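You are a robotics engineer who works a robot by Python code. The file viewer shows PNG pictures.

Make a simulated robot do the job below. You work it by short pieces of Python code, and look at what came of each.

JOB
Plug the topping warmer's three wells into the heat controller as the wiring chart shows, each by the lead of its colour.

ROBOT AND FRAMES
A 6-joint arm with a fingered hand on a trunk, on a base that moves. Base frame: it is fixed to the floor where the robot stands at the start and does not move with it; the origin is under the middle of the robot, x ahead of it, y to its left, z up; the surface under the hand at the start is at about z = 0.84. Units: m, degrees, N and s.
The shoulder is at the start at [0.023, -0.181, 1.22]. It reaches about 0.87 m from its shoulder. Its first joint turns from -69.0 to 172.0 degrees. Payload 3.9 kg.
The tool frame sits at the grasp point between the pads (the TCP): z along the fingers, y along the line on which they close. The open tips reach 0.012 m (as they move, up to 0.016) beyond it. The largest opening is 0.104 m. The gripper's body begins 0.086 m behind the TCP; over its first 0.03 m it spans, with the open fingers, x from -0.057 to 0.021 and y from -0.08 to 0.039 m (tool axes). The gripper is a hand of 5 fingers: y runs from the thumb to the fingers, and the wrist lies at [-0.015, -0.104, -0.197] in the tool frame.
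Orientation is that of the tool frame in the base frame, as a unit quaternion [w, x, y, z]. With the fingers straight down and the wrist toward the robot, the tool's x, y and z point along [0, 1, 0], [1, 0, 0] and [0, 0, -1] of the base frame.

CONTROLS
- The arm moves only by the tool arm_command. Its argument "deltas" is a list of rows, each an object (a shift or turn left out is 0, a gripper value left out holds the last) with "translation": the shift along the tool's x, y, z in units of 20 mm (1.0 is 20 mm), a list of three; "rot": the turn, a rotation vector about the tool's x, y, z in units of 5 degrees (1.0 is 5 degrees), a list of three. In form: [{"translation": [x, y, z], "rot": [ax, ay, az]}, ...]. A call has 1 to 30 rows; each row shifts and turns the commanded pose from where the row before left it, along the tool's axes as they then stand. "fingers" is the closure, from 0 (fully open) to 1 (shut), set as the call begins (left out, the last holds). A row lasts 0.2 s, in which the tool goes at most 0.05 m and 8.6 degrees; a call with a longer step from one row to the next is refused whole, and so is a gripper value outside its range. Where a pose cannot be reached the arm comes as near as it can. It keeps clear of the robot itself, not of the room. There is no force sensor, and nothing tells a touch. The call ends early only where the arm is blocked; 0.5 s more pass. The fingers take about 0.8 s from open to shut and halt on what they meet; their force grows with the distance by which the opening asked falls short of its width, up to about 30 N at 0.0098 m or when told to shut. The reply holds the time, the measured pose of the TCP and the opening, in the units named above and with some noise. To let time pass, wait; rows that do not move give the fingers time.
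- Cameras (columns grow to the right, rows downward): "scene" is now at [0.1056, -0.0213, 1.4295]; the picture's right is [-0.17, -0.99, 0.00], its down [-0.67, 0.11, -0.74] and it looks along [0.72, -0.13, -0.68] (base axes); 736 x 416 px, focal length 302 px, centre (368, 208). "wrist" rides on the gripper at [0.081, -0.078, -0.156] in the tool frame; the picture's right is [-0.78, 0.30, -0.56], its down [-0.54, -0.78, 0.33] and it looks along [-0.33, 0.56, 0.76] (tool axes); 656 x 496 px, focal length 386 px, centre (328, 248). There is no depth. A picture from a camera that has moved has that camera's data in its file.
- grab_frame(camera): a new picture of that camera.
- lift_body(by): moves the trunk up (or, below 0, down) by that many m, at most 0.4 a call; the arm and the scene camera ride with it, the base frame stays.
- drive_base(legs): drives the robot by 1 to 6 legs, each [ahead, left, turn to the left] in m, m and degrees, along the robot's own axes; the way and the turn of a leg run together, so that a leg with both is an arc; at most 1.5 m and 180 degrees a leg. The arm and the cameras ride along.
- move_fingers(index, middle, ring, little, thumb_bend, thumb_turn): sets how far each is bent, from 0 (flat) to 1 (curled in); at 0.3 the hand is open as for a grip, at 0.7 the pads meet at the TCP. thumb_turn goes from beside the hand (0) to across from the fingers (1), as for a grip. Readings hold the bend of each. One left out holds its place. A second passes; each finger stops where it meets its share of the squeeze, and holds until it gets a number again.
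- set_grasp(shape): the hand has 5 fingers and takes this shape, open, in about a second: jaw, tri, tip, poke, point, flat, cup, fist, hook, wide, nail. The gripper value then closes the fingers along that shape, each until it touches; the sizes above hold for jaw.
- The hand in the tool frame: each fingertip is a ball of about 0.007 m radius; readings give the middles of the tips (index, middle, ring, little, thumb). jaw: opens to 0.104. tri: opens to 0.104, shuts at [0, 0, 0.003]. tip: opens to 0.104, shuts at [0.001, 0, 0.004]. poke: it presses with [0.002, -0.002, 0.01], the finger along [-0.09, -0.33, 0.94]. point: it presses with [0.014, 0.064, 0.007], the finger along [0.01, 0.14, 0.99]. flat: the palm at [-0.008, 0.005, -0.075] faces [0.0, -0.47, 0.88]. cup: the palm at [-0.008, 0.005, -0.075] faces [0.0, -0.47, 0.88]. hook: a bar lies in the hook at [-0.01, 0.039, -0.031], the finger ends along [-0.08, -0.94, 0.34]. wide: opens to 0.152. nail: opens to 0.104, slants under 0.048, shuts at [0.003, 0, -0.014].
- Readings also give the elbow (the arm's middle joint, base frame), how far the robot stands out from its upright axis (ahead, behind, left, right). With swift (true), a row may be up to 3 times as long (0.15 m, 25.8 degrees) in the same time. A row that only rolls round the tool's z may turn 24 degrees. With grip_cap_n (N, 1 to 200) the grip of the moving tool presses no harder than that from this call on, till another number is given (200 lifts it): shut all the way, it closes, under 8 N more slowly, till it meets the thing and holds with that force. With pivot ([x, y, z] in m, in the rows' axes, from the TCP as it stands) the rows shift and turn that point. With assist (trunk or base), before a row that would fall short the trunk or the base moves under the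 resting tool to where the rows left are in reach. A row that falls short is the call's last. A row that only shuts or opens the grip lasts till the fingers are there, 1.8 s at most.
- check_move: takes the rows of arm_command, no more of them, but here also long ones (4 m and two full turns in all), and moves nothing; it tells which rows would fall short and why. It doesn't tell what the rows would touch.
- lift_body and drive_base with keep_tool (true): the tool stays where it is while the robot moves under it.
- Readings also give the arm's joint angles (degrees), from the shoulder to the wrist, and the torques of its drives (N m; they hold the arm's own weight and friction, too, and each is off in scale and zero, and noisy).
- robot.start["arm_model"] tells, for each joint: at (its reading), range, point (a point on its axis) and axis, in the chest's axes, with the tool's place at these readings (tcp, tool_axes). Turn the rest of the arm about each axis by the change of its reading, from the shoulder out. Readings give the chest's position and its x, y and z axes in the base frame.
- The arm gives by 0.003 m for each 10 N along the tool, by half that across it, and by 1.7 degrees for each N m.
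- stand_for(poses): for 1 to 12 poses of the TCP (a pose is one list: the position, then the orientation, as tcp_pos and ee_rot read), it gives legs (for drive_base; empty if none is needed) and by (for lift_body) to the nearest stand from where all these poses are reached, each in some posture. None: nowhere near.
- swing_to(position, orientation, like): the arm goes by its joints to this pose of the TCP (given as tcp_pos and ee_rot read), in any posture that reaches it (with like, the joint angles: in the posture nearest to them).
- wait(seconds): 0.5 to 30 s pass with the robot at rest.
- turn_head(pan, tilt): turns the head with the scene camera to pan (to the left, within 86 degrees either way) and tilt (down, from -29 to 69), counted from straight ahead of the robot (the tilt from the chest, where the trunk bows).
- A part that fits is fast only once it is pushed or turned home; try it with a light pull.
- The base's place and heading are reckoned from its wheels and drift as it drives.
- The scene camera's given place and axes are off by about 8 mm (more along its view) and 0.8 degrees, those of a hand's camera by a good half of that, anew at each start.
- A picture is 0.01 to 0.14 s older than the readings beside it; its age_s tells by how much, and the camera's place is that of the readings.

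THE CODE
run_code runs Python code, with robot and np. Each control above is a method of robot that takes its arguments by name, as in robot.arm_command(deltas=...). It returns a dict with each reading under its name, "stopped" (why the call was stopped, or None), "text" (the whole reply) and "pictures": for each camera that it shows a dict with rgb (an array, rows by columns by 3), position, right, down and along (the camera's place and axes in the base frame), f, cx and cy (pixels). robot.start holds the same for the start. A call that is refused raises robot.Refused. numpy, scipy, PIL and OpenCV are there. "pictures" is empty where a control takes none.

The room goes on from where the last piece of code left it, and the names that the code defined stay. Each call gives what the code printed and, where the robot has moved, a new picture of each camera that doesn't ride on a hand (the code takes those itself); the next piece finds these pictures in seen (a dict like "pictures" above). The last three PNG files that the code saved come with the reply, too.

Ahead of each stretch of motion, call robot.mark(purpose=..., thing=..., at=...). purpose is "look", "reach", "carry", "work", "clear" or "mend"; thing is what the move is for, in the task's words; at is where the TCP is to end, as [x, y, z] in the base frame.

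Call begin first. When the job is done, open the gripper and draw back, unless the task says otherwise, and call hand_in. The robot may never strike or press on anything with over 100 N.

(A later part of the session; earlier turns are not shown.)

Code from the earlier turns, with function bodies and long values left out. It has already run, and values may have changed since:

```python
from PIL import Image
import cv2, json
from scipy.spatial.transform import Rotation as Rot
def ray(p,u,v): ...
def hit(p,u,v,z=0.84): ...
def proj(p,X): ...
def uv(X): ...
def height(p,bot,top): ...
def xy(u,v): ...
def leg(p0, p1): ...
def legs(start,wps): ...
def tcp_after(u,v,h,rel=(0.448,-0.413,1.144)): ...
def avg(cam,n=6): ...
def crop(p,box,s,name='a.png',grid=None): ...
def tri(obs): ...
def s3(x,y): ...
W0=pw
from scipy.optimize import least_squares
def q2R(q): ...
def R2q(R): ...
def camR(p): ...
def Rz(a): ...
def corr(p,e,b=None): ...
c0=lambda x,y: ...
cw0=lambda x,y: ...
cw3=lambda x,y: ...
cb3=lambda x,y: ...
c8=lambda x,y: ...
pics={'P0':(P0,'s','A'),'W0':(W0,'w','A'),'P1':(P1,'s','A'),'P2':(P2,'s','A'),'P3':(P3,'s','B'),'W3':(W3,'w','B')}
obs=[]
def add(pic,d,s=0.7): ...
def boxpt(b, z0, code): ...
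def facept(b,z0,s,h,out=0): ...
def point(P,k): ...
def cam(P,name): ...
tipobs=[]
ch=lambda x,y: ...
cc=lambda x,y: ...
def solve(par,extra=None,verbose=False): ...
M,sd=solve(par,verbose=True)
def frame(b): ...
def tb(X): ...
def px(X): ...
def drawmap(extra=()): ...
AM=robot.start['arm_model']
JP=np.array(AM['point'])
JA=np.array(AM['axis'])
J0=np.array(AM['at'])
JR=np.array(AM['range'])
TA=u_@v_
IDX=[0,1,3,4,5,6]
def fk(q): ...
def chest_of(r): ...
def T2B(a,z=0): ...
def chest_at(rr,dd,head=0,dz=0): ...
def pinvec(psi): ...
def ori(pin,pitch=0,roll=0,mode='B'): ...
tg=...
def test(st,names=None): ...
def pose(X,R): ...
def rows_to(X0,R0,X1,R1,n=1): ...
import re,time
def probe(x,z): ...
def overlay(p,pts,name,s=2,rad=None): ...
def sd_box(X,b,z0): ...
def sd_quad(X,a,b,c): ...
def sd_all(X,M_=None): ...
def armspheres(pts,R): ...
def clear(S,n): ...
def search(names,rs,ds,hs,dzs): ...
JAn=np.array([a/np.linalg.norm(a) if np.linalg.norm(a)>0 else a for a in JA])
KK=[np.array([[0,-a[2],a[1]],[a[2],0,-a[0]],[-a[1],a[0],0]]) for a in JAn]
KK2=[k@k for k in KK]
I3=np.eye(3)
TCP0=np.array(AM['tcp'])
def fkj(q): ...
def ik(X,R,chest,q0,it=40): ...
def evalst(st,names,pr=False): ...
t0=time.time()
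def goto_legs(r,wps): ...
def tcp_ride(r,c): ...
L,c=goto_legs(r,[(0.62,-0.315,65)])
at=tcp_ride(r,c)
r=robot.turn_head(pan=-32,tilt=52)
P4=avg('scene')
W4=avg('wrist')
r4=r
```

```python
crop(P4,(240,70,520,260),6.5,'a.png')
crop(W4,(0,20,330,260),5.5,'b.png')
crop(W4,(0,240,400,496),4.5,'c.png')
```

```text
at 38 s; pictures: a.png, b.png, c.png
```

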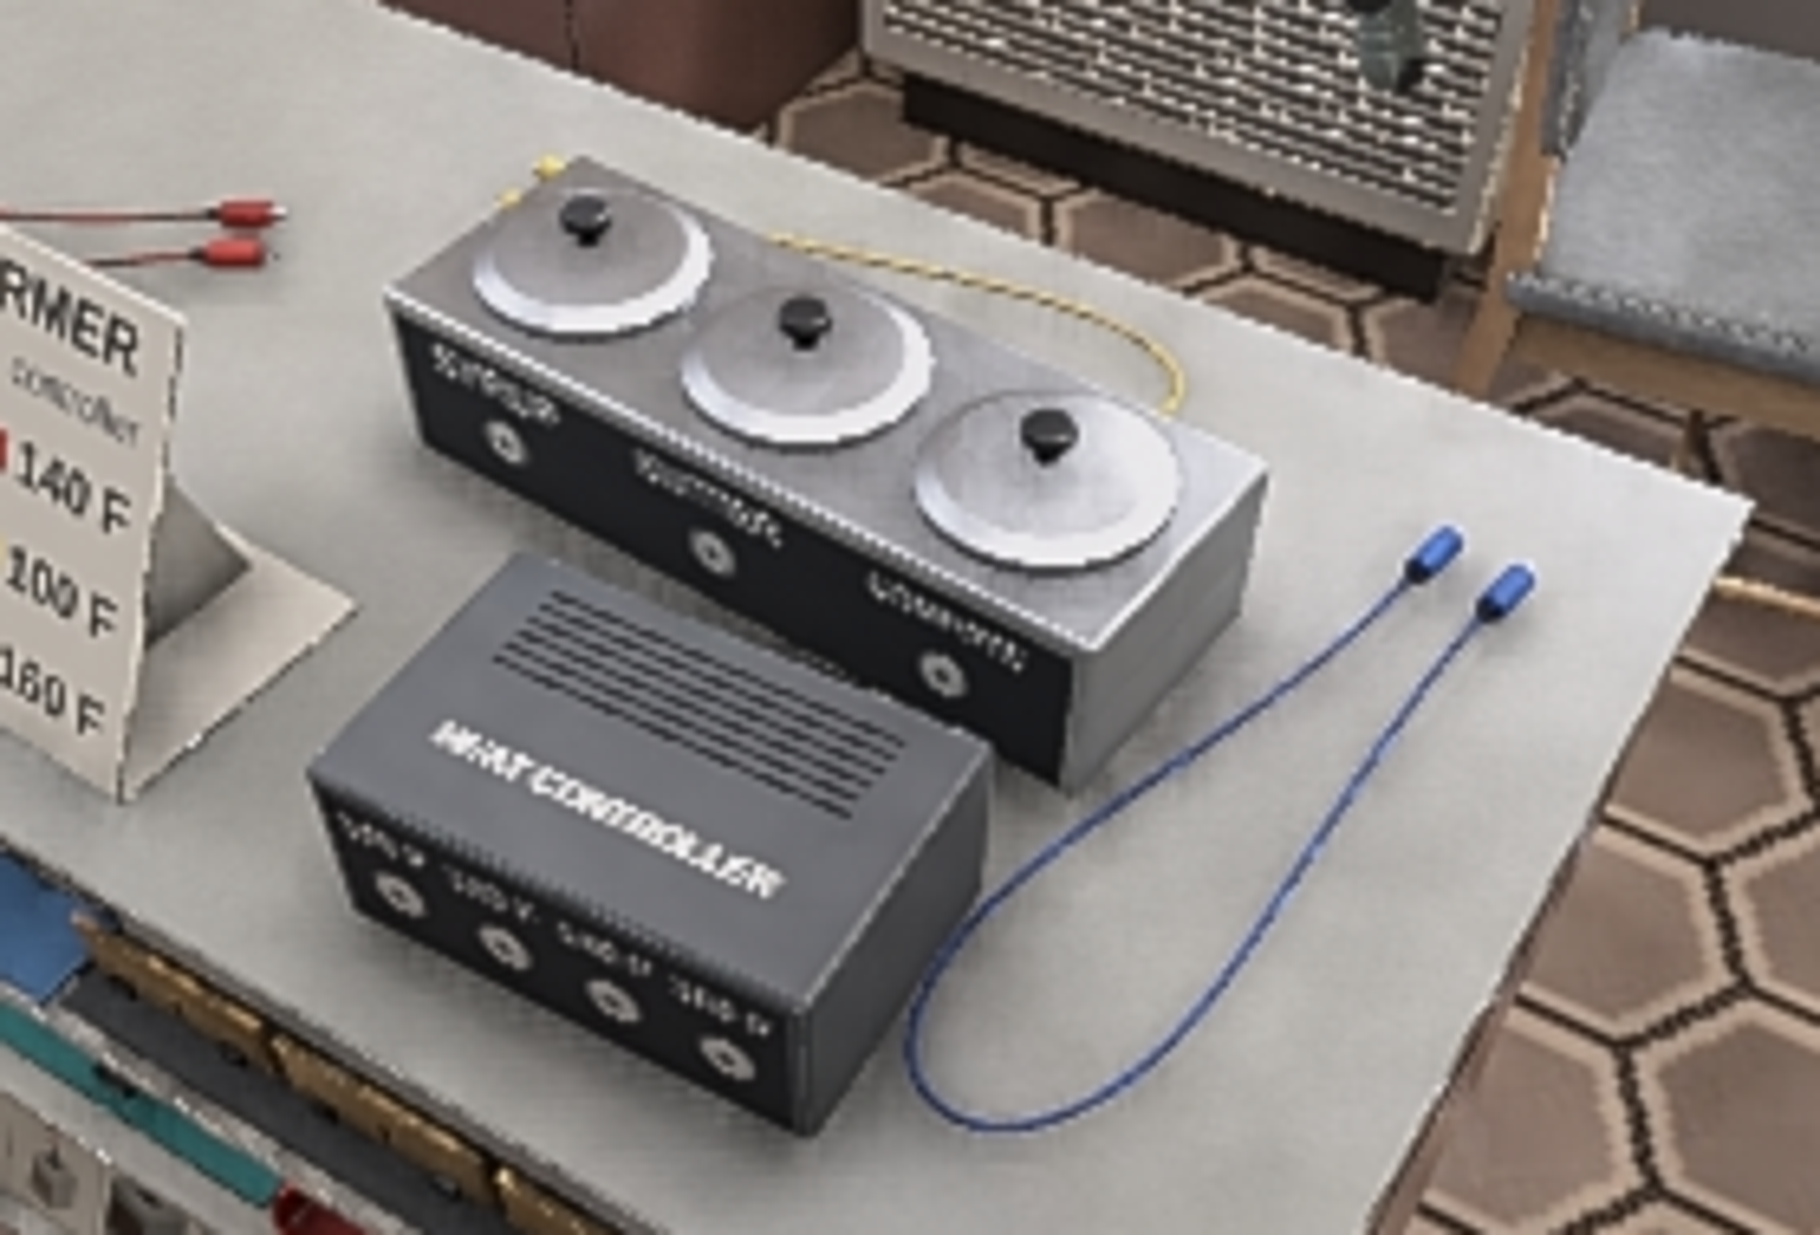

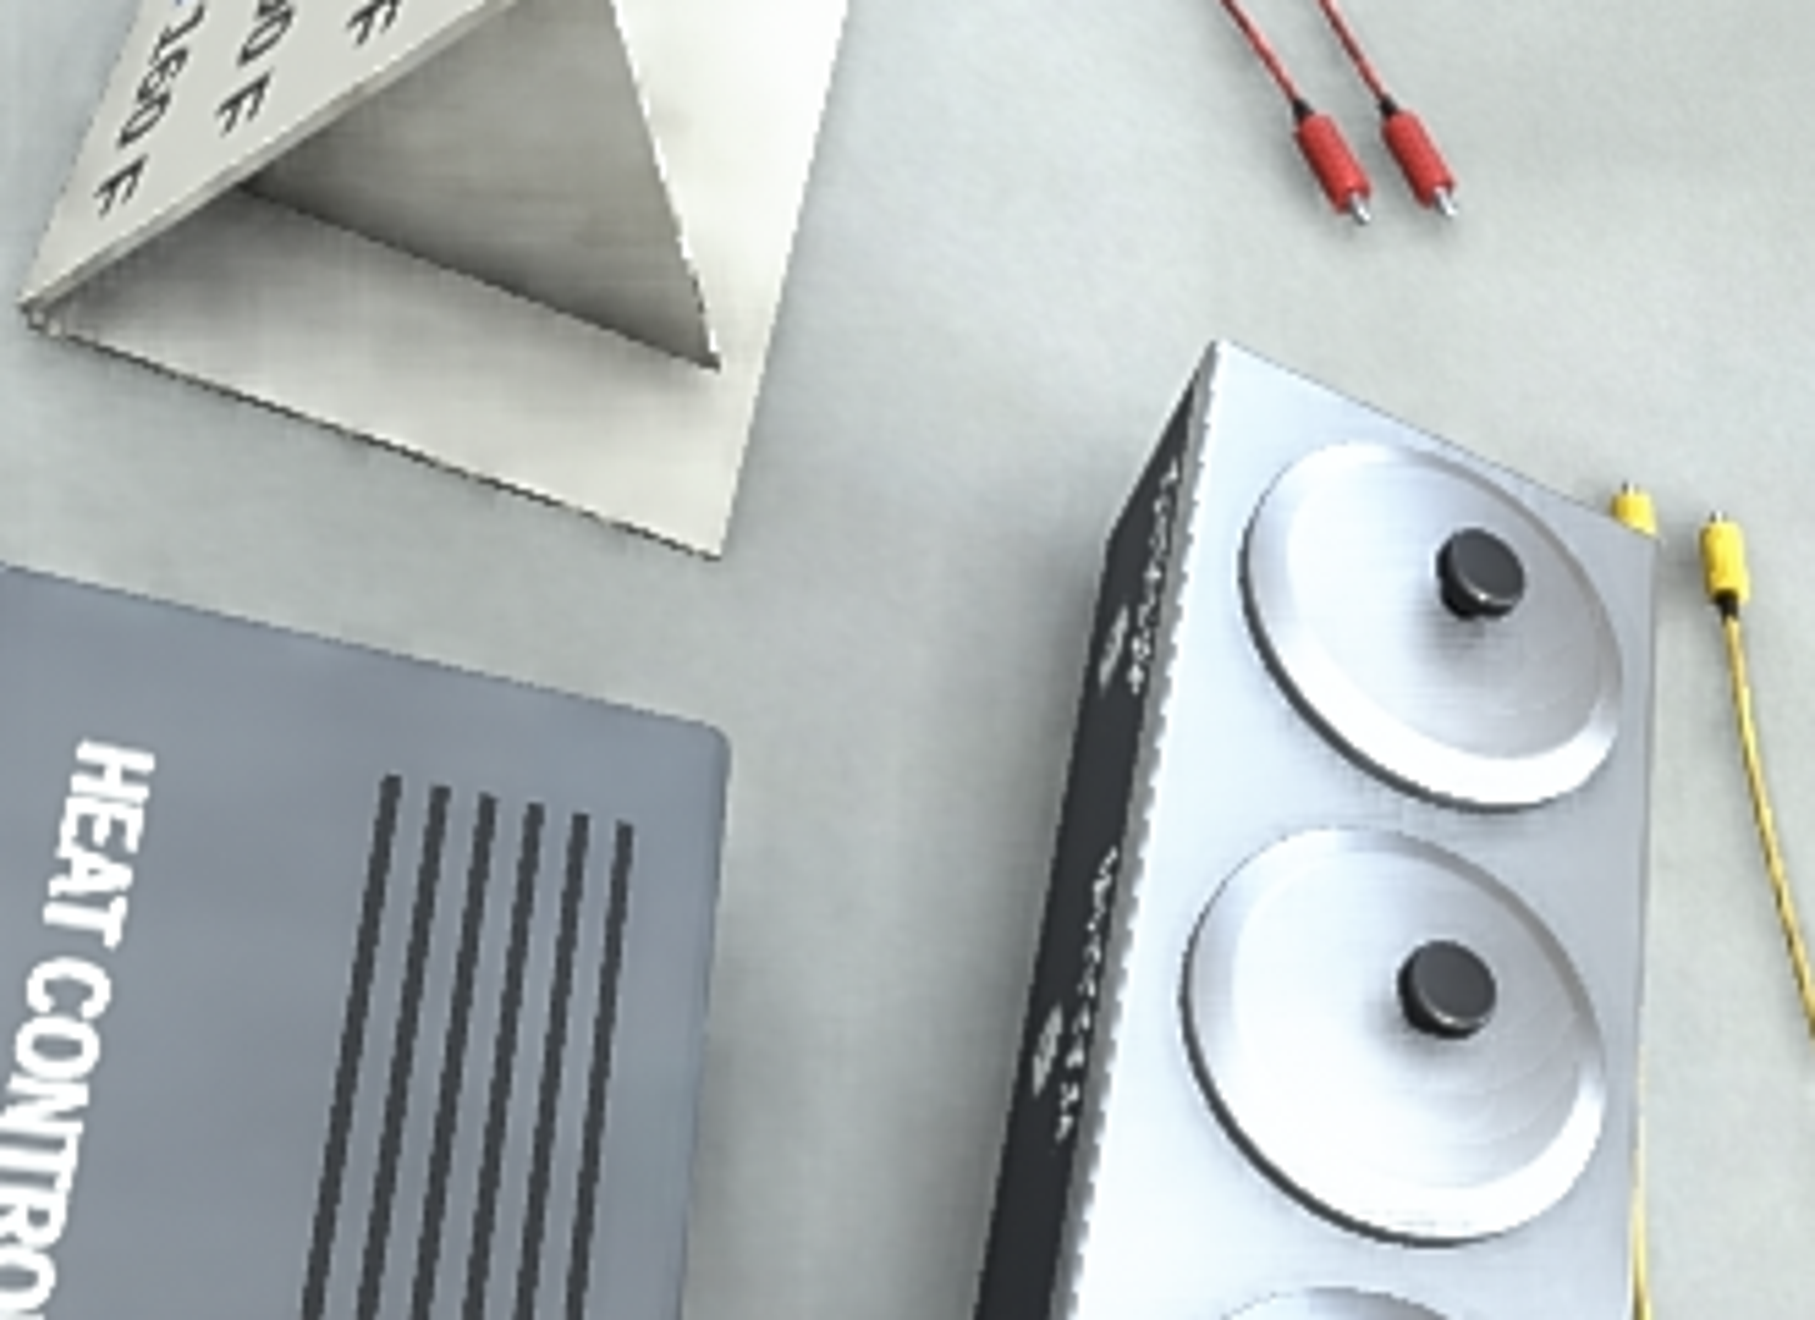

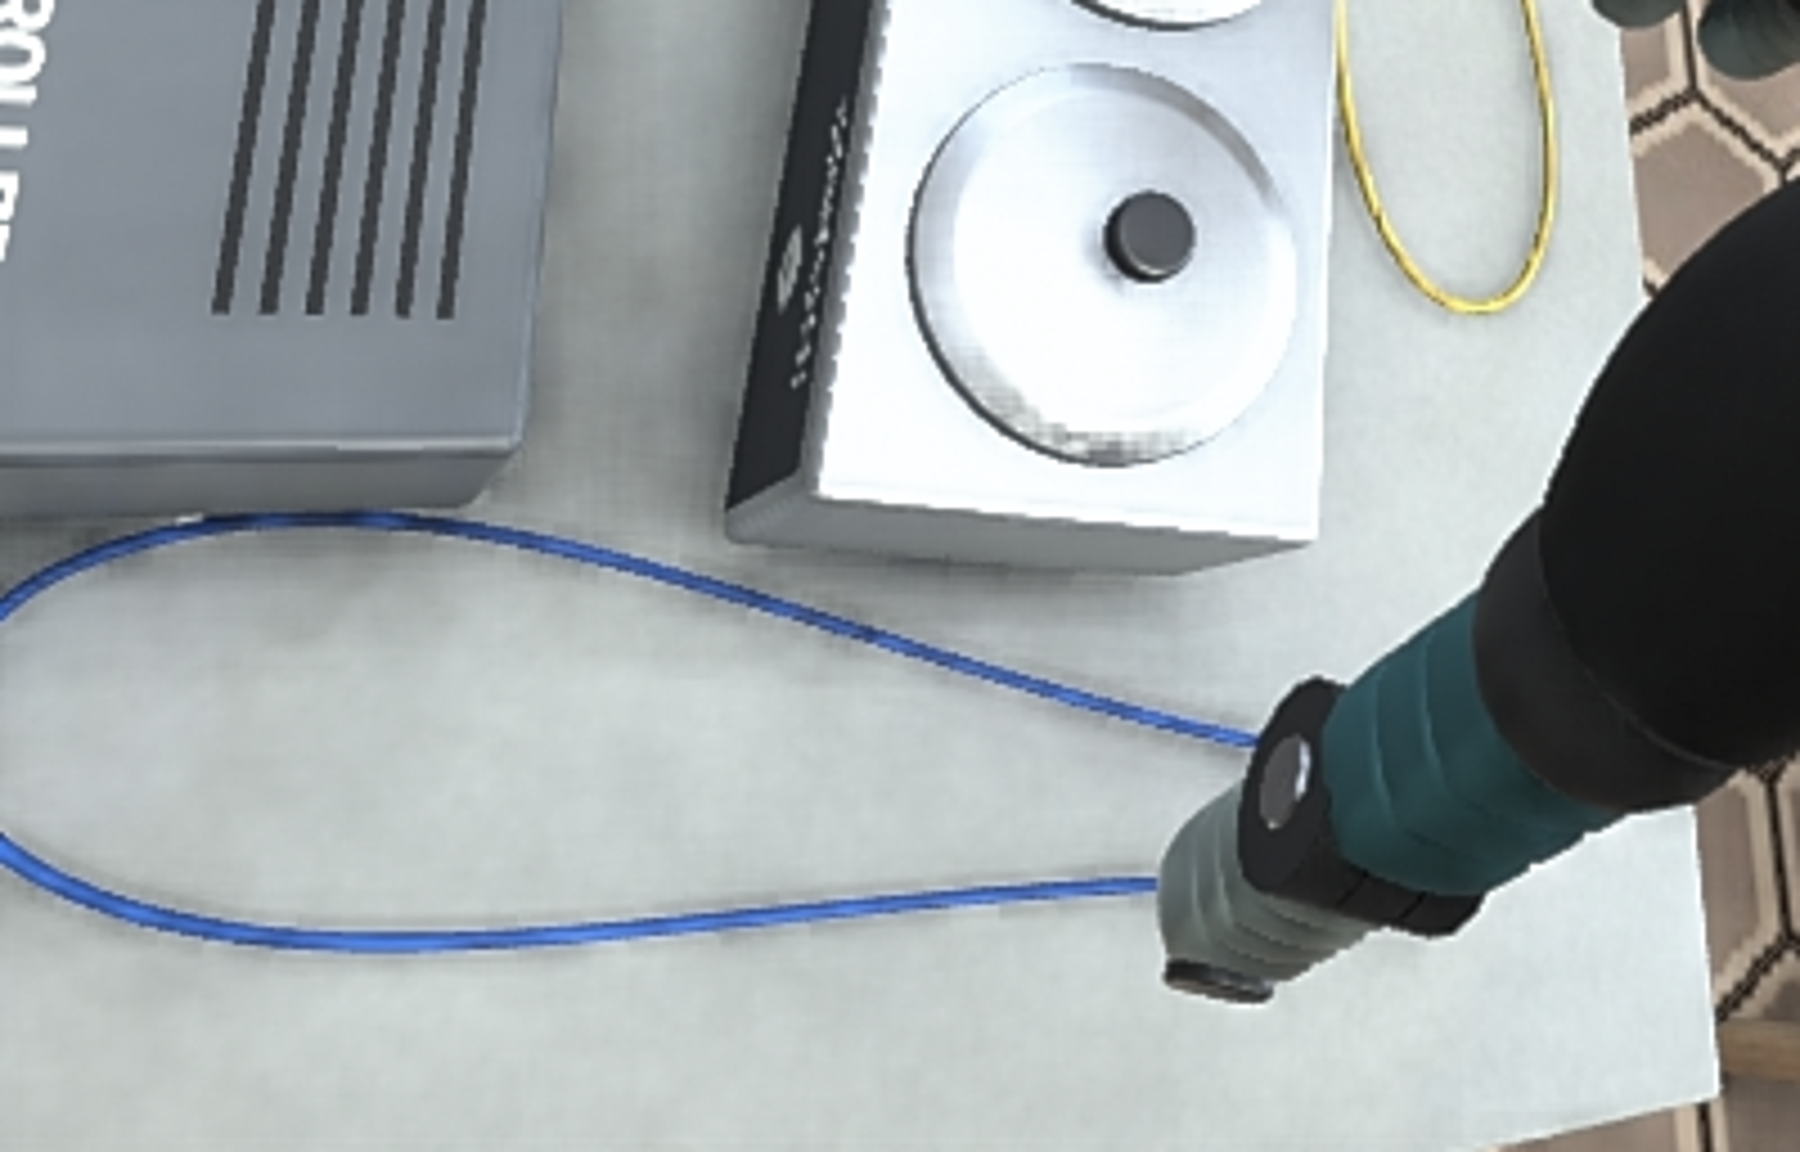

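```python
pics['P4']=(P4,'s','C'); pics['W4']=(W4,'w','C')
a4=lambda x,y:(240+x/6.5,70+y/6.5); b4=lambda x,y:(x/5.5,20+y/5.5); c4=lambda x,y:(x/4.5,240+y/4.5)
add('P4',{'ws0':a4(507,441),'ws1':a4(713,552),'ws2':a4(943,676),'cs0':a4(401,894),'cs1':a4(504,946),'cs2':a4(612,1000),'cs3':a4(728,1059),'k0':a4(584,212),'k1':a4(805,316),'k2':a4(1050,429),'b1':a4(1437,552),'b2':a4(1508,590),'r1':a4(233,253),'r2':a4(246,214),'vFL':a4(492,657),'vFR':a4(850,816),'vBL':a4(555,593),'vBR':a4(905,744),'chBR':a4(357,605)},0.5)
add('P4',{'t.BRT':a4(1755,503),'t.FRT':(423,308),'t.FLT':(126,130.5),'t.BLT':(255,55),'w.FLT':a4(383,291),'w.BLT':a4(582,153),'w.BRT':a4(1272,465),'w.FRT':a4(1090,645),'w.FRD':a4(1066,800),'c.FLT':a4(303,770),'c.BLT':a4(516,548),'c.BRT':a4(994,740),'c.FRT':a4(806,1012),'c.FRD':a4(808,1142),'chTR':a4(186,318),'chFR':a4(122,801)},1.0)
add('W4',{'k0':b4(1486,570),'k1':b4(1452,986),'k2':c4(1154,234),'ws0':b4(1115,648),'ws1':b4(1047,1051),'ws2':c4(790,268),'vFL':b4(392,775),'vBL':b4(625,822),'vFR':c4(220,314),'vBR':c4(445,319),'r1':b4(1333,163),'r2':b4(1418,159),'y2':b4(1724,562),'chBR':b4(720,556)},0.6)
add('W4',{'w.FLT':b4(1217,336),'w.BLT':b4(1660,538),'w.FRT':c4(815,497),'w.BRT':c4(1317,543),'w.FRD':c4(722,540),'c.BLT':b4(735,726),'c.BRT':c4(524,452),'t.BRT':c4(1719,1095),'chFR':b4(18,312)},1.2)
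add('W3',{'vFL':cw3(192,405),'vFR':cw3(910,836),'vBL':cw3(313,295),'vBR':cw3(977,719)},0.5)
add('P3',{'vFL':s3(876,598),'vFR':s3(1362,569),'vBL':s3(852,514),'vBR':s3(1310,489)},0.6)
obs=[(n,k,q,max(s,1.2) if k[:2] in('w.','c.','t.') else s) for n,k,q,s in obs]
_point=point
def point(P,k):
    if k[0]=='v': return facept(P['c'],P['z'][0],P['v'][0]*(1 if k[2]=='R' else -1),P['v'][3],-P['v'][1 if k[1]=='F' else 2])
    return _point(P,k)
par={k:v.copy() for k,v in M.items()}; par['v']=np.array([0.075,0.085,0.12,0.091]); par['B']=np.zeros(3)
# fingertips: keep them as rays in each camera's own frame
def solve(par,extra=None,verbose=False,thr=1.3):
    keys=list(par); sizes=[len(par[k]) for k in keys]; x0=np.concatenate([par[k] for k in keys])
    def un(x): return dict(zip(keys,np.split(x,np.cumsum(sizes)[:-1])))
    names=sorted({k for n,k,q,s in obs}); ni={k:i for i,k in enumerate(names)}
    grp={n:[o for o in obs if o[0]==n] for n in pics}; grp={n:(np.array([ni[o[1]] for o in g]),np.array([o[2] for o in g]),np.array([o[3] for o in g])[:,None]) for n,g in grp.items() if g}
    def f(x):
        P=un(x); PT=np.array([point(P,k) for k in names]); res=[]; C={}
        for n,(ii,qq,ss) in grp.items():
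            c=C[n]=cam(P,n); d=(PT[ii]-c['position'])@np.array([c['right'],c['down'],c['along']]).T
            res.append(((d[:,:2]/d[:,2:]*c['f']+np.array([c['cx'],c['cy']])-qq)/ss).ravel())
        res+=[(proj(corr(pics[n][0],P['e'+pics[n][1]]),X)-q)/s for n,X,q,s in tipobs]
        res+=[P['es']/np.array([.004,.004,.008,.5,.5,.5]),P['ew']/np.array([.0025,.0025,.005,.3,.3,.3]),(P['z']-0.84)/0.02]
        res+=[P[k]/np.array([.05,.05,4]) for k in P if len(k)==1 and k.isupper()]
        res+=[P[k]/np.array([.0004]*3+[.1]*3) for k in P if k[0]=='_']
        if extra: res+=extra(P,C)
        return np.concatenate(res)
    s=least_squares(f,x0,loss='soft_l1',x_scale='jac',ftol=1e-5); P=un(s.x)
    sd=un(np.sqrt(np.diag(np.linalg.pinv(s.jac.T@s.jac))))
    if verbose:
        for n,k,q,sg in obs:
            e=proj(cam(P,n),point(P,k))-q
            if np.abs(e).max()>thr and (verbose is True or n in verbose): print(n,k,e.round(1),end='; ')
        print()
    return P,sd
def cam(P,name):
    p,t,b=pics[name]; return corr(p,P['e'+t]+P.get('_'+name,0),P[b] if b in P else None)
for n in pics: par['_'+n]=np.zeros(6)
M,sd=solve(par,verbose=True)
for k in M:
    if k[0]!='_': print(k,M[k],sd[k])
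nW,rW=frame(M['w']); nC,rC=frame(M['c']); nT,rT=frame(M['t']); print(tb(r['robot x, y, heading']))
```

```text
P0 w.BRD [0.4 1.5]; P0 chBR [-0.4  2.7]; P3 t.FRT [ 0.9 -1.6]; P3 c.FRD [-0.9  1.7]; W3 c.FRD [-0.6  1.3]; P4 w.FRT [0.2 1.4]; P4 c.FRD [0.1 1.3]; W4 w.FRT [-2.1 -0.3]; 
es [ 0.0004  0.0028 -0.0021 -0.3443 -0.6827  0.626 ] [0.0017 0.0017 0.0013 0.1357 0.1245 0.1046]
ew [ 0.0005  0.0033  0.0012  0.1051  0.2358 -0.0179] [0.0009 0.0009 0.0019 0.155  0.1573 0.1317]
A [-0.029  -0.0026  3.6608] [0.0054 0.0031 0.1662]
z [0.8398] [0.003]
t [  0.9207  -0.2841 -14.984    1.1132   0.5975] [0.0025 0.0027 0.179  0.0051 0.0032]
w [  0.7072  -0.0413 -19.2895   0.3866   0.1382   0.0927] [0.0026 0.0016 0.1962 0.002  0.0011 0.001 ]
c [  0.9394  -0.0188 -12.4788   0.2172   0.1387   0.0931] [0.0018 0.0014 0.194  0.0014 0.0011 0.0013]
ws [0.1251 0.0383] [0.0007 0.001 ]
cs [0.0501 0.038 ] [0.0004 0.0014]
k [0.1238] [0.0009]
chBR [ 0.7524 -0.2036] [0.0027 0.0023]
chBL [ 0.663  -0.4873] [0.0036 0.0034]
chFL [ 0.7979 -0.533 ] [0.0038 0.0037]
chFR [ 0.8917 -0.2472] [0.0026 0.0025]
r1 [ 0.5343 -0.383 ] [0.0037 0.003 ]
r2 [ 0.4986 -0.3943] [0.0039 0.0031]
y1 [ 0.4497 -0.2451] [0.004  0.0028]
y2 [ 0.4139 -0.239 ] [0.0041 0.0027]
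b1 [0.5777 0.267 ] [0.0032 0.0017]
b2 [0.5929 0.3016] [0.0031 0.0017]
chTR [ 0.7916 -0.2145  1.0259] [0.003  0.0024 0.0027]
chTL [ 0.7002 -0.4997  1.027 ] [0.0035 0.0035 0.0025]
v [0.0799 0.0811 0.1213 0.0942] [0.0004 0.0008 0.0009 0.0011]
B [ 0.0047 -0.0036  0.6541] [0.0016 0.0023 0.1468]
[ 0.6224 -0.3103]
at 38 s; pictures: none, as the robot has not moved
```

```python
from scipy.interpolate import PchipInterpolator
from scipy.spatial.transform import Slerp
def now(r): return np.array(r['tcp_pos']),q2R(r['ee_rot'])
def path(X0,R0,wps,v=0.035,w=7.0,smooth=True,nmin=2):
    Xs=[X0]+[np.array(a,float) for a,b in wps]; Rs=[R0]+[b for a,b in wps]
    seg=[max(np.linalg.norm(Xs[i+1]-Xs[i])/v,np.degrees(Rot.from_matrix(Rs[i].T@Rs[i+1]).magnitude())/w,1e-3) for i in range(len(wps))]
    s=np.r_[0,np.cumsum(seg)]
    fx=PchipInterpolator(s,np.array(Xs)) if (smooth and len(wps)>1) else (lambda t:np.array([np.interp(t,s,np.array(Xs)[:,i]) for i in range(3)]).T)
    sl=Slerp(s,Rot.from_matrix(np.array(Rs)))
    n=max(nmin,int(np.ceil(s[-1]))+(2 if s[-1]>3 else 0))
    while True:
        sp=np.minimum(1,np.minimum(np.arange(1,n+1),np.arange(n,0,-1))/2.5) if n>4 else np.ones(n)
        t=np.clip(np.r_[0,np.cumsum(sp)]/sp.sum()*s[-1],0,s[-1]); XX=fx(t); RR=sl(t).as_matrix()
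        if np.linalg.norm(np.diff(XX,axis=0),axis=1).max()<0.048 and max(np.degrees(Rot.from_matrix(RR[i].T@RR[i+1]).magnitude()) for i in range(n))<8.4: break
        n+=1
    return XX,RR
def torows(XX,RR):
    return [{'translation':list(map(float,RR[i].T@(XX[i+1]-XX[i])/0.02)),'rot':list(map(float,np.degrees(Rot.from_matrix(RR[i].T@RR[i+1]).as_rotvec())/5))} for i in range(len(XX)-1)]
HAND=None
def checkpath(XX,RR,r,pr=True):
    q=np.array(r['joint angles'],float); ch_=chest_of(r); worst=(9,);wh=(9,); emax=0; qs=[]
    for i,(X,R) in enumerate(zip(XX,RR)):
        q,e,pts=ik(X,R,ch_,q); emax=max(emax,e); qs.append(q)
        c=clear(*armspheres(pts,R))
        if c[0]<worst[0]: worst=(*c,i)
        if HAND is not None:
            S=HAND[0].copy(); S[:,:3]=S[:,:3]@R.T+X; c=clear(S,HAND[1])
            if c[0]<wh[0]: wh=(*c,i)
    qs=np.array(qs)
    if pr: print('rows',len(XX)-1,'ikerr %.1f'%emax,'arm',worst,'hand',wh,'\n qmin',qs.min(0).round(),'qmax',qs.max(0).round(),'dqmax',np.abs(np.diff(qs,axis=0)).max().round())
    return emax,worst,wh
def brief(r):
    print({k:r.get(k) for k in('stopped','time_s','tcp_pos','ee_rot','opening','bend','joint angles','joint torques','chest position')})
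    ex=[l for l in r['text'].split('\n') if l.split(':')[0] not in r]
    if ex: print(ex)
def go(wps,v=0.035,w=7.0,dry=False,smooth=True,start=None,**kw):
    global r
    X0,R0=start or now(r); XX,RR=path(X0,R0,wps,v,w,smooth); rows=torows(XX,RR)
    e,wa,wh=checkpath(XX,RR,r)
    t=robot.check_move(deltas=rows[:30])['text']
    if dry or 'fall short' in t and 'would fall short' in t: print(t.split('\n')[0]); return False
    for i in range(0,len(rows),30):
        r=robot.arm_command(deltas=rows[i:i+30],**kw)
        if r['stopped']: break
    brief(r); X,R=now(r); print(' err mm',((X-XX[-1])*1000).round(1),'deg',np.degrees(Rot.from_matrix(R@RR[-1].T).as_rotvec()).round(2)); return True
C4=cam(M,'P4')
for k,(a_,b_) in {'b1':((1452,535),(1412,577)),'b2':((1524,573),(1483,614))}.items():
    d=hit(C4,*a4(*a_),.848)-hit(C4,*a4(*b_),.848); print(k,np.degrees(np.arctan2(d@rT,-d@nT)))
Xb=point(M,'b2'); Rg=ori(pinvec(5),10)
robot.mark(purpose="reach", thing="blue lead's plug", at=list(map(float,Xb)))
r=robot.set_grasp(shape='tip'); print(r['text'])
go([(Xb+np.array([0,0,0.09]),Rg)],dry=True)
```

```text
b1 7.437311511341421
b2 9.58451898511723
time_s: 38.5
tcp_pos: [0.7786, 0.1576, 1.213]
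ee_rot: [0.0, 0.939, -0.343, 0.002]
opening: 0.0976
shape: tip
bend: [0.31, 0.92, 0.92, 0.93, 0.33, 0.97]
fingertips: [[0.0005, 0.058, 0.0019], [-0.0091, -0.0048, -0.0461], [-0.025, -0.0069, -0.051], [-0.036, -0.0104, -0.0556], [-0.0004, -0.0592, 0.0017]]
joint angles: [37.7, 61.9, 0.0, 118.4, 64.8, -103.1, 25.5]
joint torques: [9.11, 9.94, 0.27, 1.21, -0.97, 0.62, 0.0]
elbow: [0.9347, 0.4379, 1.1862]
trunk travel left (down, up): [-0.394, 0.063]
robot x, y, heading: [1.3814, 0.2369, -130.0]
stands out: [0.515, 0.322, 0.287, 0.556]
chest position: [1.3957, 0.2564, 1.2901]
chest axes: [[-0.6423, -0.7664, -0.0123], [0.7664, -0.6423, 0.0038], [-0.0108, -0.007, 0.9999]]
head pan, tilt: [-32.0, 51.9]
rows 13 ikerr 20.0 arm (0.197, 'warmer', 'wrist', 13) hand (9,) 
 qmin [ -11.   59.    0.   61.   66. -100.  -52.] qmax [ 36. 101.   0. 118.  89. -41.  26.] dqmax 21.0
would fall short: row 3, 4, 5, 6, 7, 8, 9, 10, 11, 12, 13 (row 3: the arm can't take that pose from this posture; short by 0.016 m and 1.0 degrees; another posture of the arm reaches the last pose; with assist the robot looks for a place from which the rows are in reach)
at 39 s; pictures: scene
```

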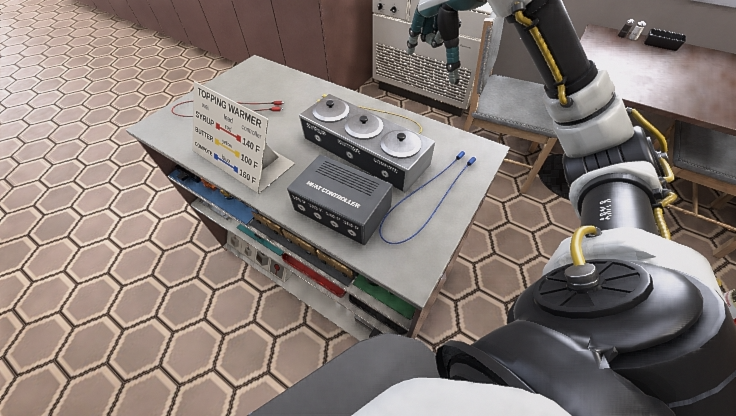

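```python
def jwps(X1,R1,n=4,seed=None):
    ch_=chest_of(r); q0,e,_=ik(*now(r),ch_,np.array(r['joint angles'],float)); q1,e,_=ik(X1,R1,ch_,np.array(seed if seed is not None else q0,float),80); print('goal q',q1.round(),e)
    w=[]
    for t in np.linspace(0,1,n+1)[1:-1]:
        a,b,_,_=fkj(q0+(q1-q0)*t); w.append((ch_[0]+ch_[1]@a,Rot.from_matrix(ch_[1]@b).as_matrix()))
    return w+[(X1,R1)]
Rg=ori(pinvec(7),10); Xh=Xb+np.array([0,0,0.07])
w=jwps(Xh,Rg,seed=[22,55,0,47,79,-54,-64])
for X,R in w: print(tb(X),X[2])
go(w,dry=True)
```

```text
goal q [ 23.  57.   0.  59.  72. -61. -51.] 0.06944317149973867
[0.381 0.311] 1.1585794127169198
[0.3899 0.371 ] 1.0888897607845598
[0.4219 0.4255] 1.0067423472659929
[0.4811 0.4681] 0.9178344983958402
rows 14 ikerr 0.1 arm (0.183, 'warmer', 'wrist', 13) hand (9,) 
 qmin [  23.   57.    0.   59.   66. -100.  -51.] qmax [ 36.  64.   0. 118.  72. -61.  26.] dqmax 8.0
every row is in reach
at 41 s; pictures: scene
```

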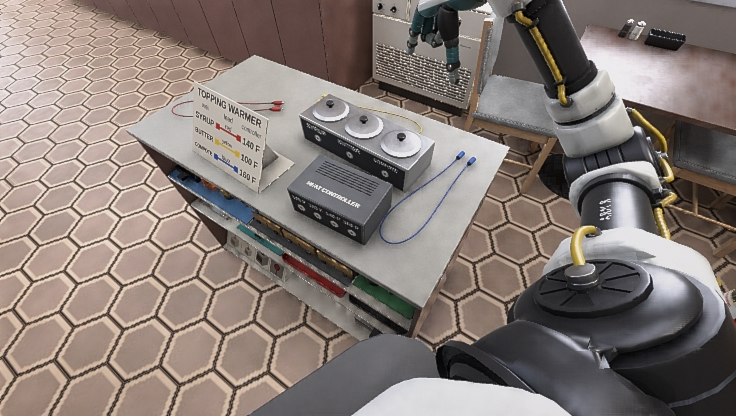

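```python
go(w,fingers=0.75); print(r['fingertips'])
P5=avg('scene'); W5=avg('wrist'); r5=r
crop(P5,(380,30,600,200),7,'a.png'); Image.fromarray(W5['rgb']).resize((1312,992),Image.BICUBIC).save('w.png')
```

```text
rows 14 ikerr 0.1 arm (0.183, 'warmer', 'wrist', 13) hand (9,) 
 qmin [  23.   57.    0.   59.   66. -100.  -51.] qmax [ 36.  64.   0. 118.  72. -61.  26.] dqmax 8.0
{'stopped': None, 'time_s': 46.8, 'tcp_pos': [0.5898, 0.3002, 0.9222], 'ee_rot': [-0.016, 0.978, -0.191, -0.086], 'opening': 0.023, 'bend': [0.6, 0.93, 0.95, 0.96, 0.61, 1.0], 'joint angles': [22.1, 57.5, 0.0, 61.4, 71.6, -61.4, -49.5], 'joint torques': [8.79, 16.11, 0.28, 3.11, -0.37, 0.55, 0.02], 'chest position': [1.3957, 0.2571, 1.2909]}
 err mm [-3.1 -1.4  4.4] deg [-0.07  0.06 -0.11]
[[0.0002, 0.0205, 0.0033], [-0.0091, -0.0034, -0.0469], [-0.0244, -0.0062, -0.0558], [-0.0357, -0.0075, -0.0623], [-0.0001, -0.0206, 0.0035]]
at 47 s; pictures: scene, a.png, w.png
```

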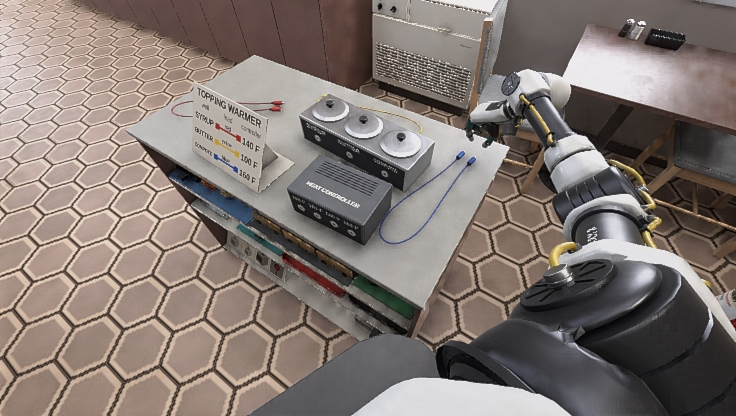

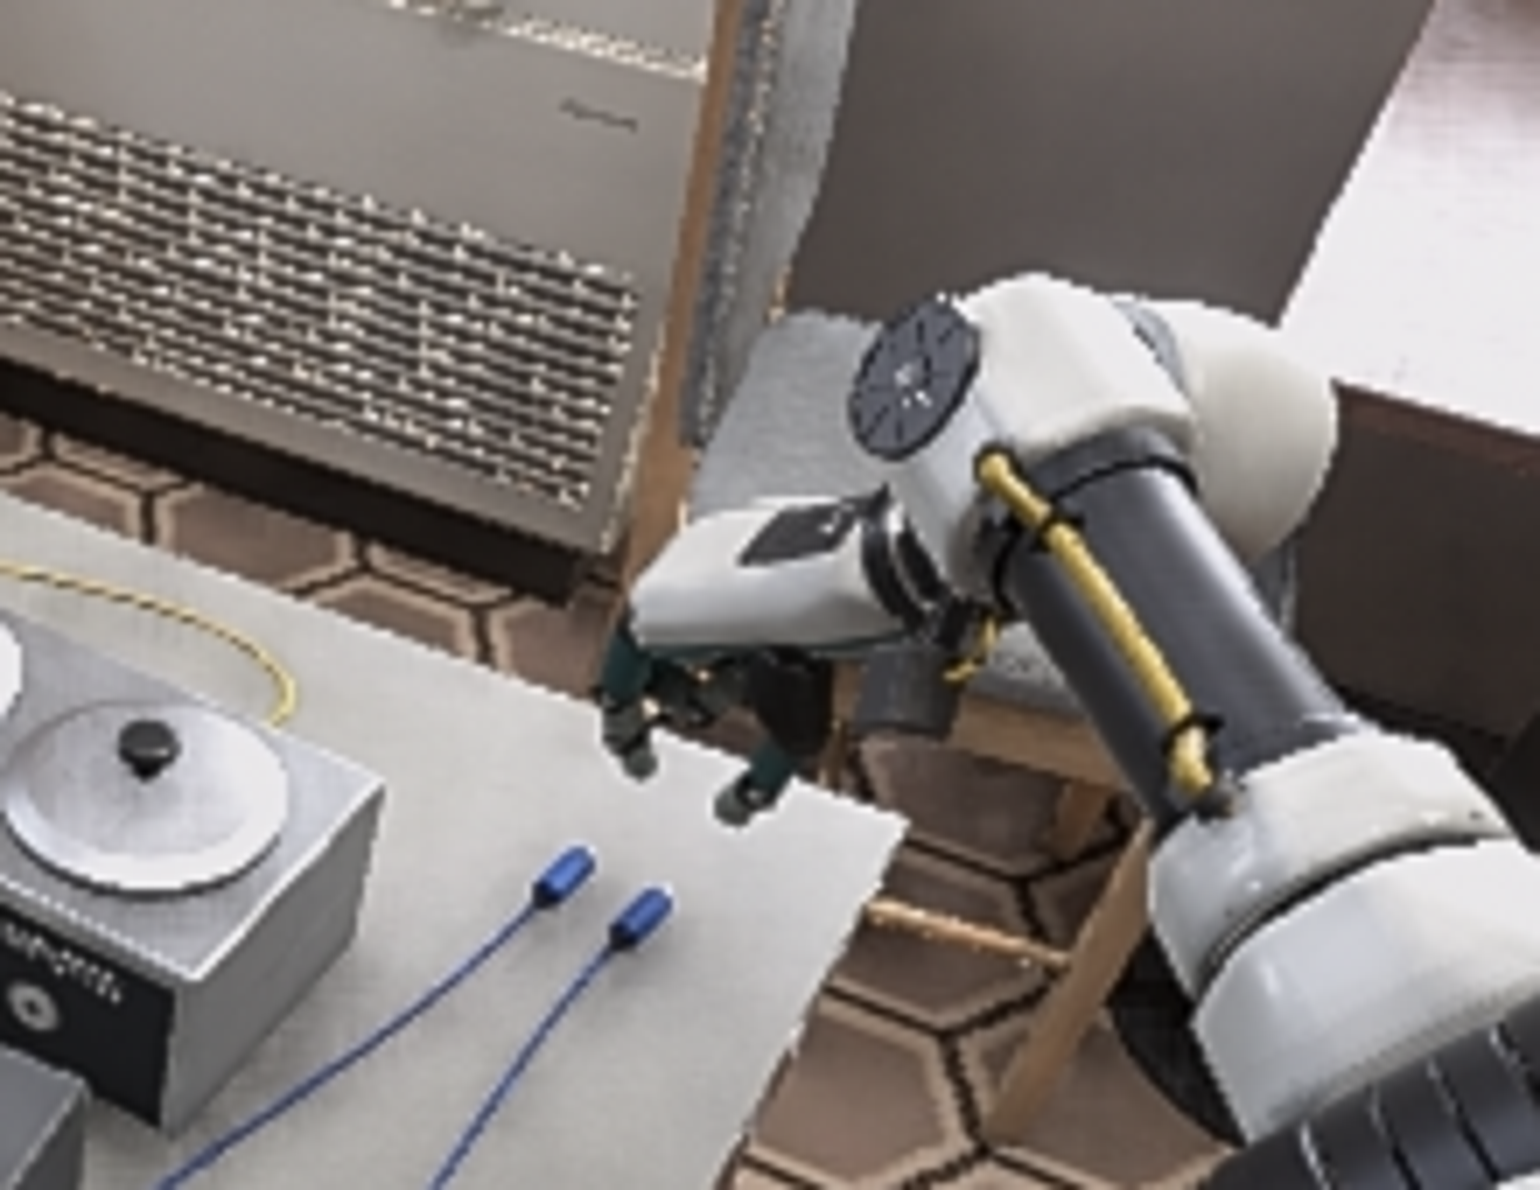

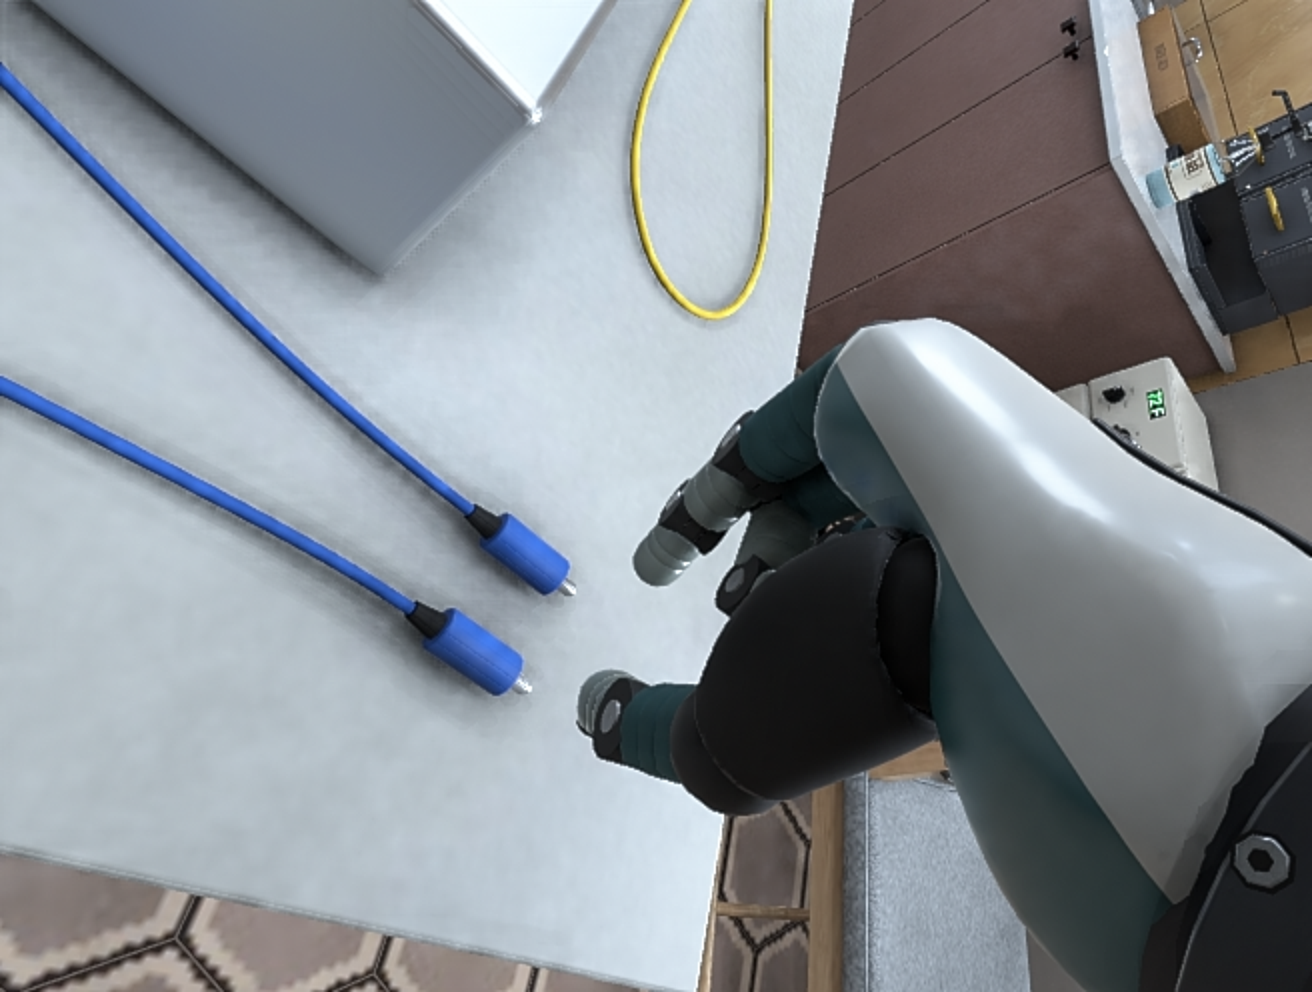

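```python
def mount(rr,W):
    X,R=now(rr); return R.T@(np.array(W['position'])-X),R.T@camR(W)
for rr,W in((robot.start,W0),(r4,W4),(r5,W5)):
    a,b=mount(rr,W); print(a,Rot.from_matrix(b).as_rotvec(degrees=True))
ps=[robot.grab_frame(camera='wrist') for i in range(8)]
print(ps[0]['taken'],ps[0]['text'])
for g in ps: q=g['pictures']['wrist']; print(q['position'],q['along'],q['age_s'])
crop(W5,(190,235,390,415),8,'a.png')
```

```text
[ 0.0824 -0.0769 -0.155 ] [-38.755   38.4679 143.6133]
[ 0.0809 -0.0787 -0.157 ] [-38.6603  38.3077 143.3768]
[ 0.083  -0.0791 -0.1551] [-38.5877  38.622  143.5567]
 taken
[0.7204 0.3328 1.0603] [-0.6369 -0.3441 -0.6899] 0.108
[0.7204 0.3328 1.0603] [-0.6369 -0.3441 -0.6899] 0.108
[0.7204 0.3328 1.0603] [-0.6369 -0.3441 -0.6899] 0.108
[0.7204 0.3328 1.0603] [-0.6369 -0.3441 -0.6899] 0.108
[0.7204 0.3328 1.0603] [-0.6369 -0.3441 -0.6899] 0.108
[0.7204 0.3328 1.0603] [-0.6369 -0.3441 -0.6899] 0.108
[0.7204 0.3328 1.0603] [-0.6369 -0.3441 -0.6899] 0.108
[0.7204 0.3328 1.0603] [-0.6369 -0.3441 -0.6899] 0.108
at 47 s; pictures: a.png
```

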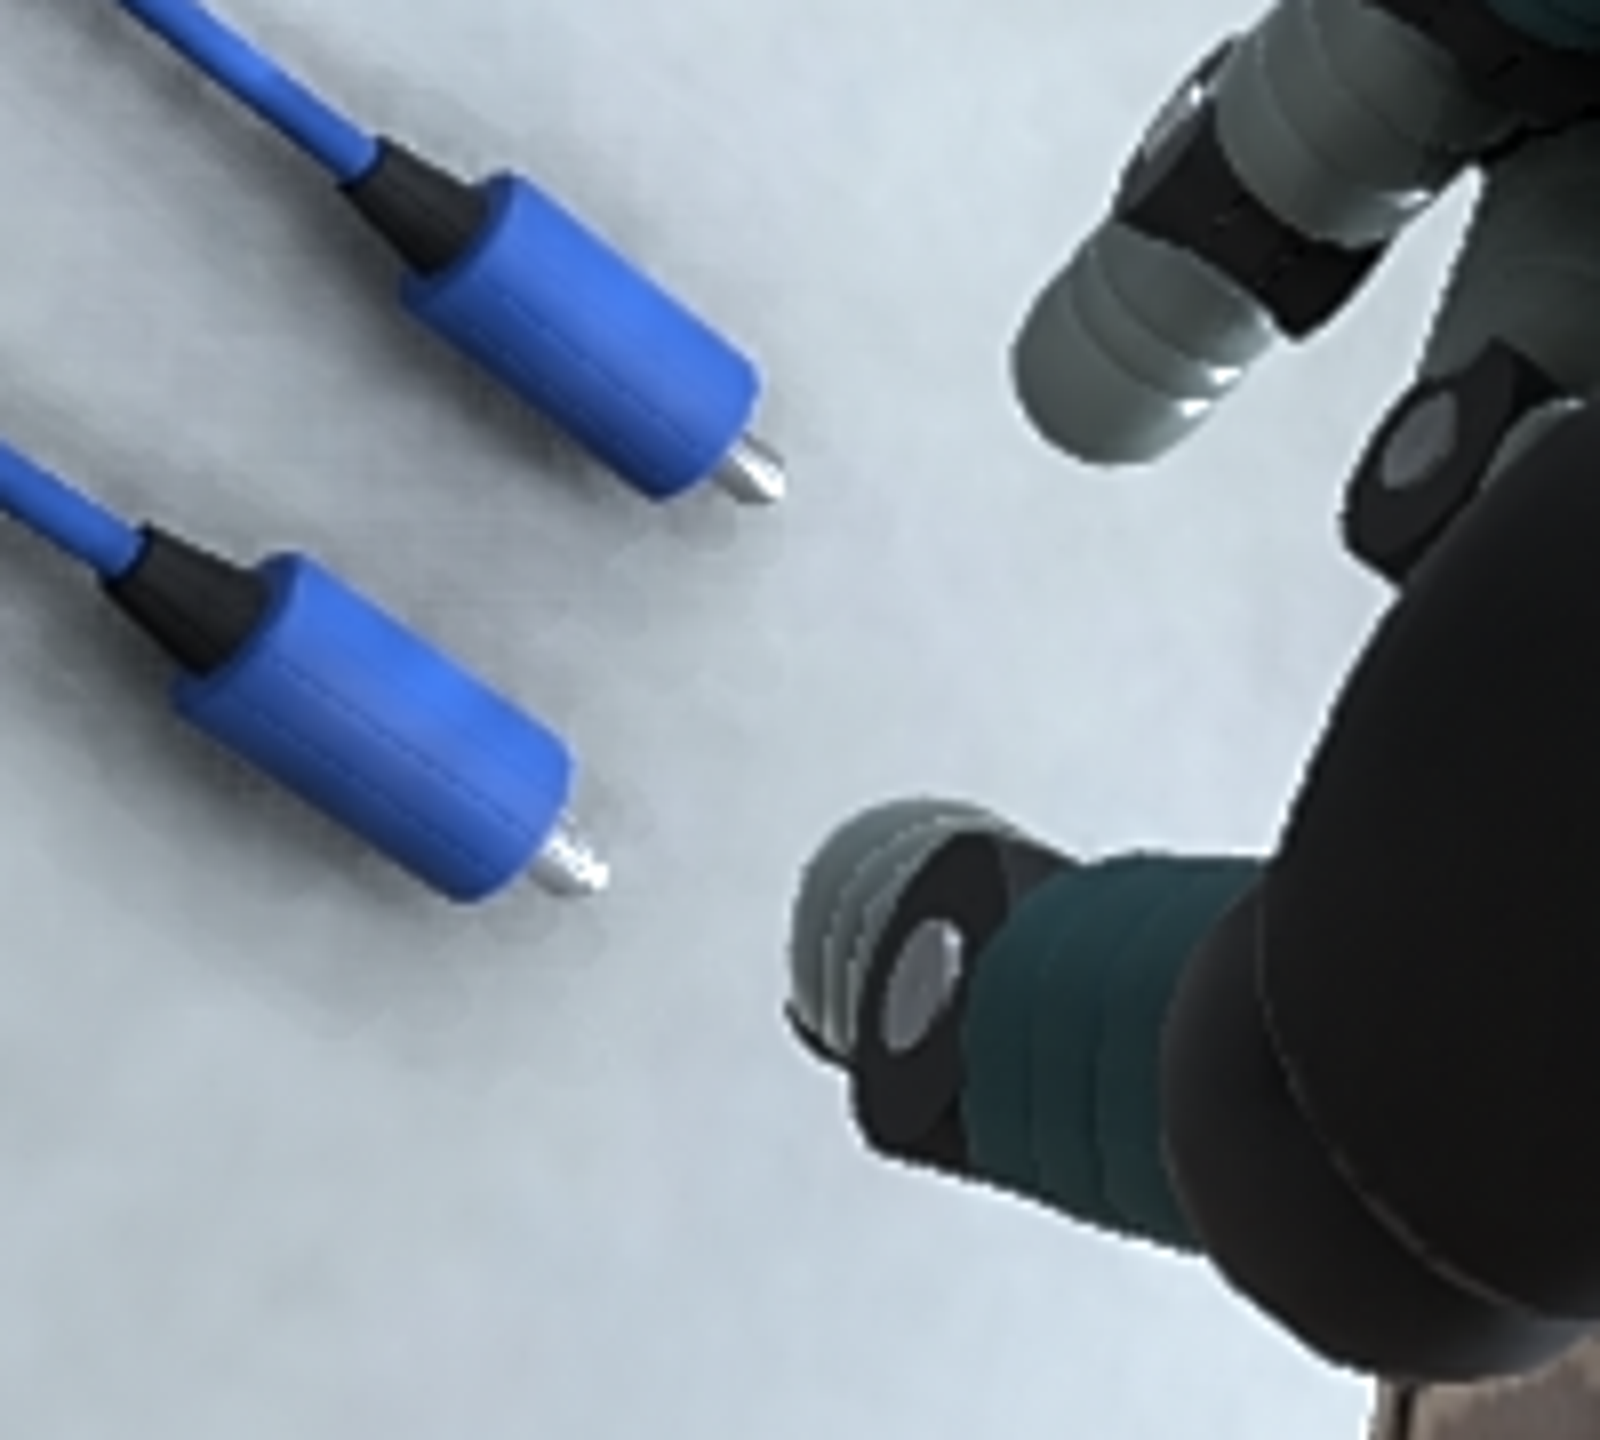

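```python
robot.mark(purpose="reach", thing="blue lead's plug", at=list(map(float,Xb)))
r=robot.move_fingers(middle=0,ring=0,little=0); print(r['text'])
P6=avg('scene',1); W6=avg('wrist',1); r6=r
print(mount(r6,W6)[0],W6['position'])
crop(P6,(420,60,580,180),10,'a.png'); Image.fromarray(W6['rgb']).resize((1312,992),Image.BICUBIC).save('w.png')
```

```text
time_s: 48.1
tcp_pos: [0.5899, 0.2998, 0.9219]
ee_rot: [-0.015, 0.978, -0.19, -0.085]
opening: 0.0266
shape: fingers
bend: [0.59, 0.73, 0.77, 0.78, 0.61, 1.0]
fingertips: [[0.0002, 0.0205, 0.0033], [-0.0096, 0.0164, -0.0163], [-0.0265, 0.0079, -0.0257], [-0.0382, 0.0036, -0.0352], [-0.0001, -0.0206, 0.0035]]
joint angles: [22.1, 57.4, 0.0, 61.4, 71.7, -61.4, -49.5]
joint torques: [8.86, 15.88, 0.19, 3.09, -0.45, 0.65, 0.03]
elbow: [0.9633, 0.448, 1.135]
trunk travel left (down, up): [-0.394, 0.063]
robot x, y, heading: [1.3814, 0.2369, -130.0]
stands out: [0.526, 0.322, 0.287, 0.711]
chest position: [1.3956, 0.257, 1.2909]
chest axes: [[-0.6423, -0.7664, -0.0123], [0.7664, -0.6423, 0.0045], [-0.0114, -0.0065, 0.9999]]
head pan, tilt: [-32.0, 51.9]
[ 0.0835 -0.0788 -0.1551] [0.7205 0.3325 1.0601]
at 48 s; pictures: scene, a.png, w.png
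```

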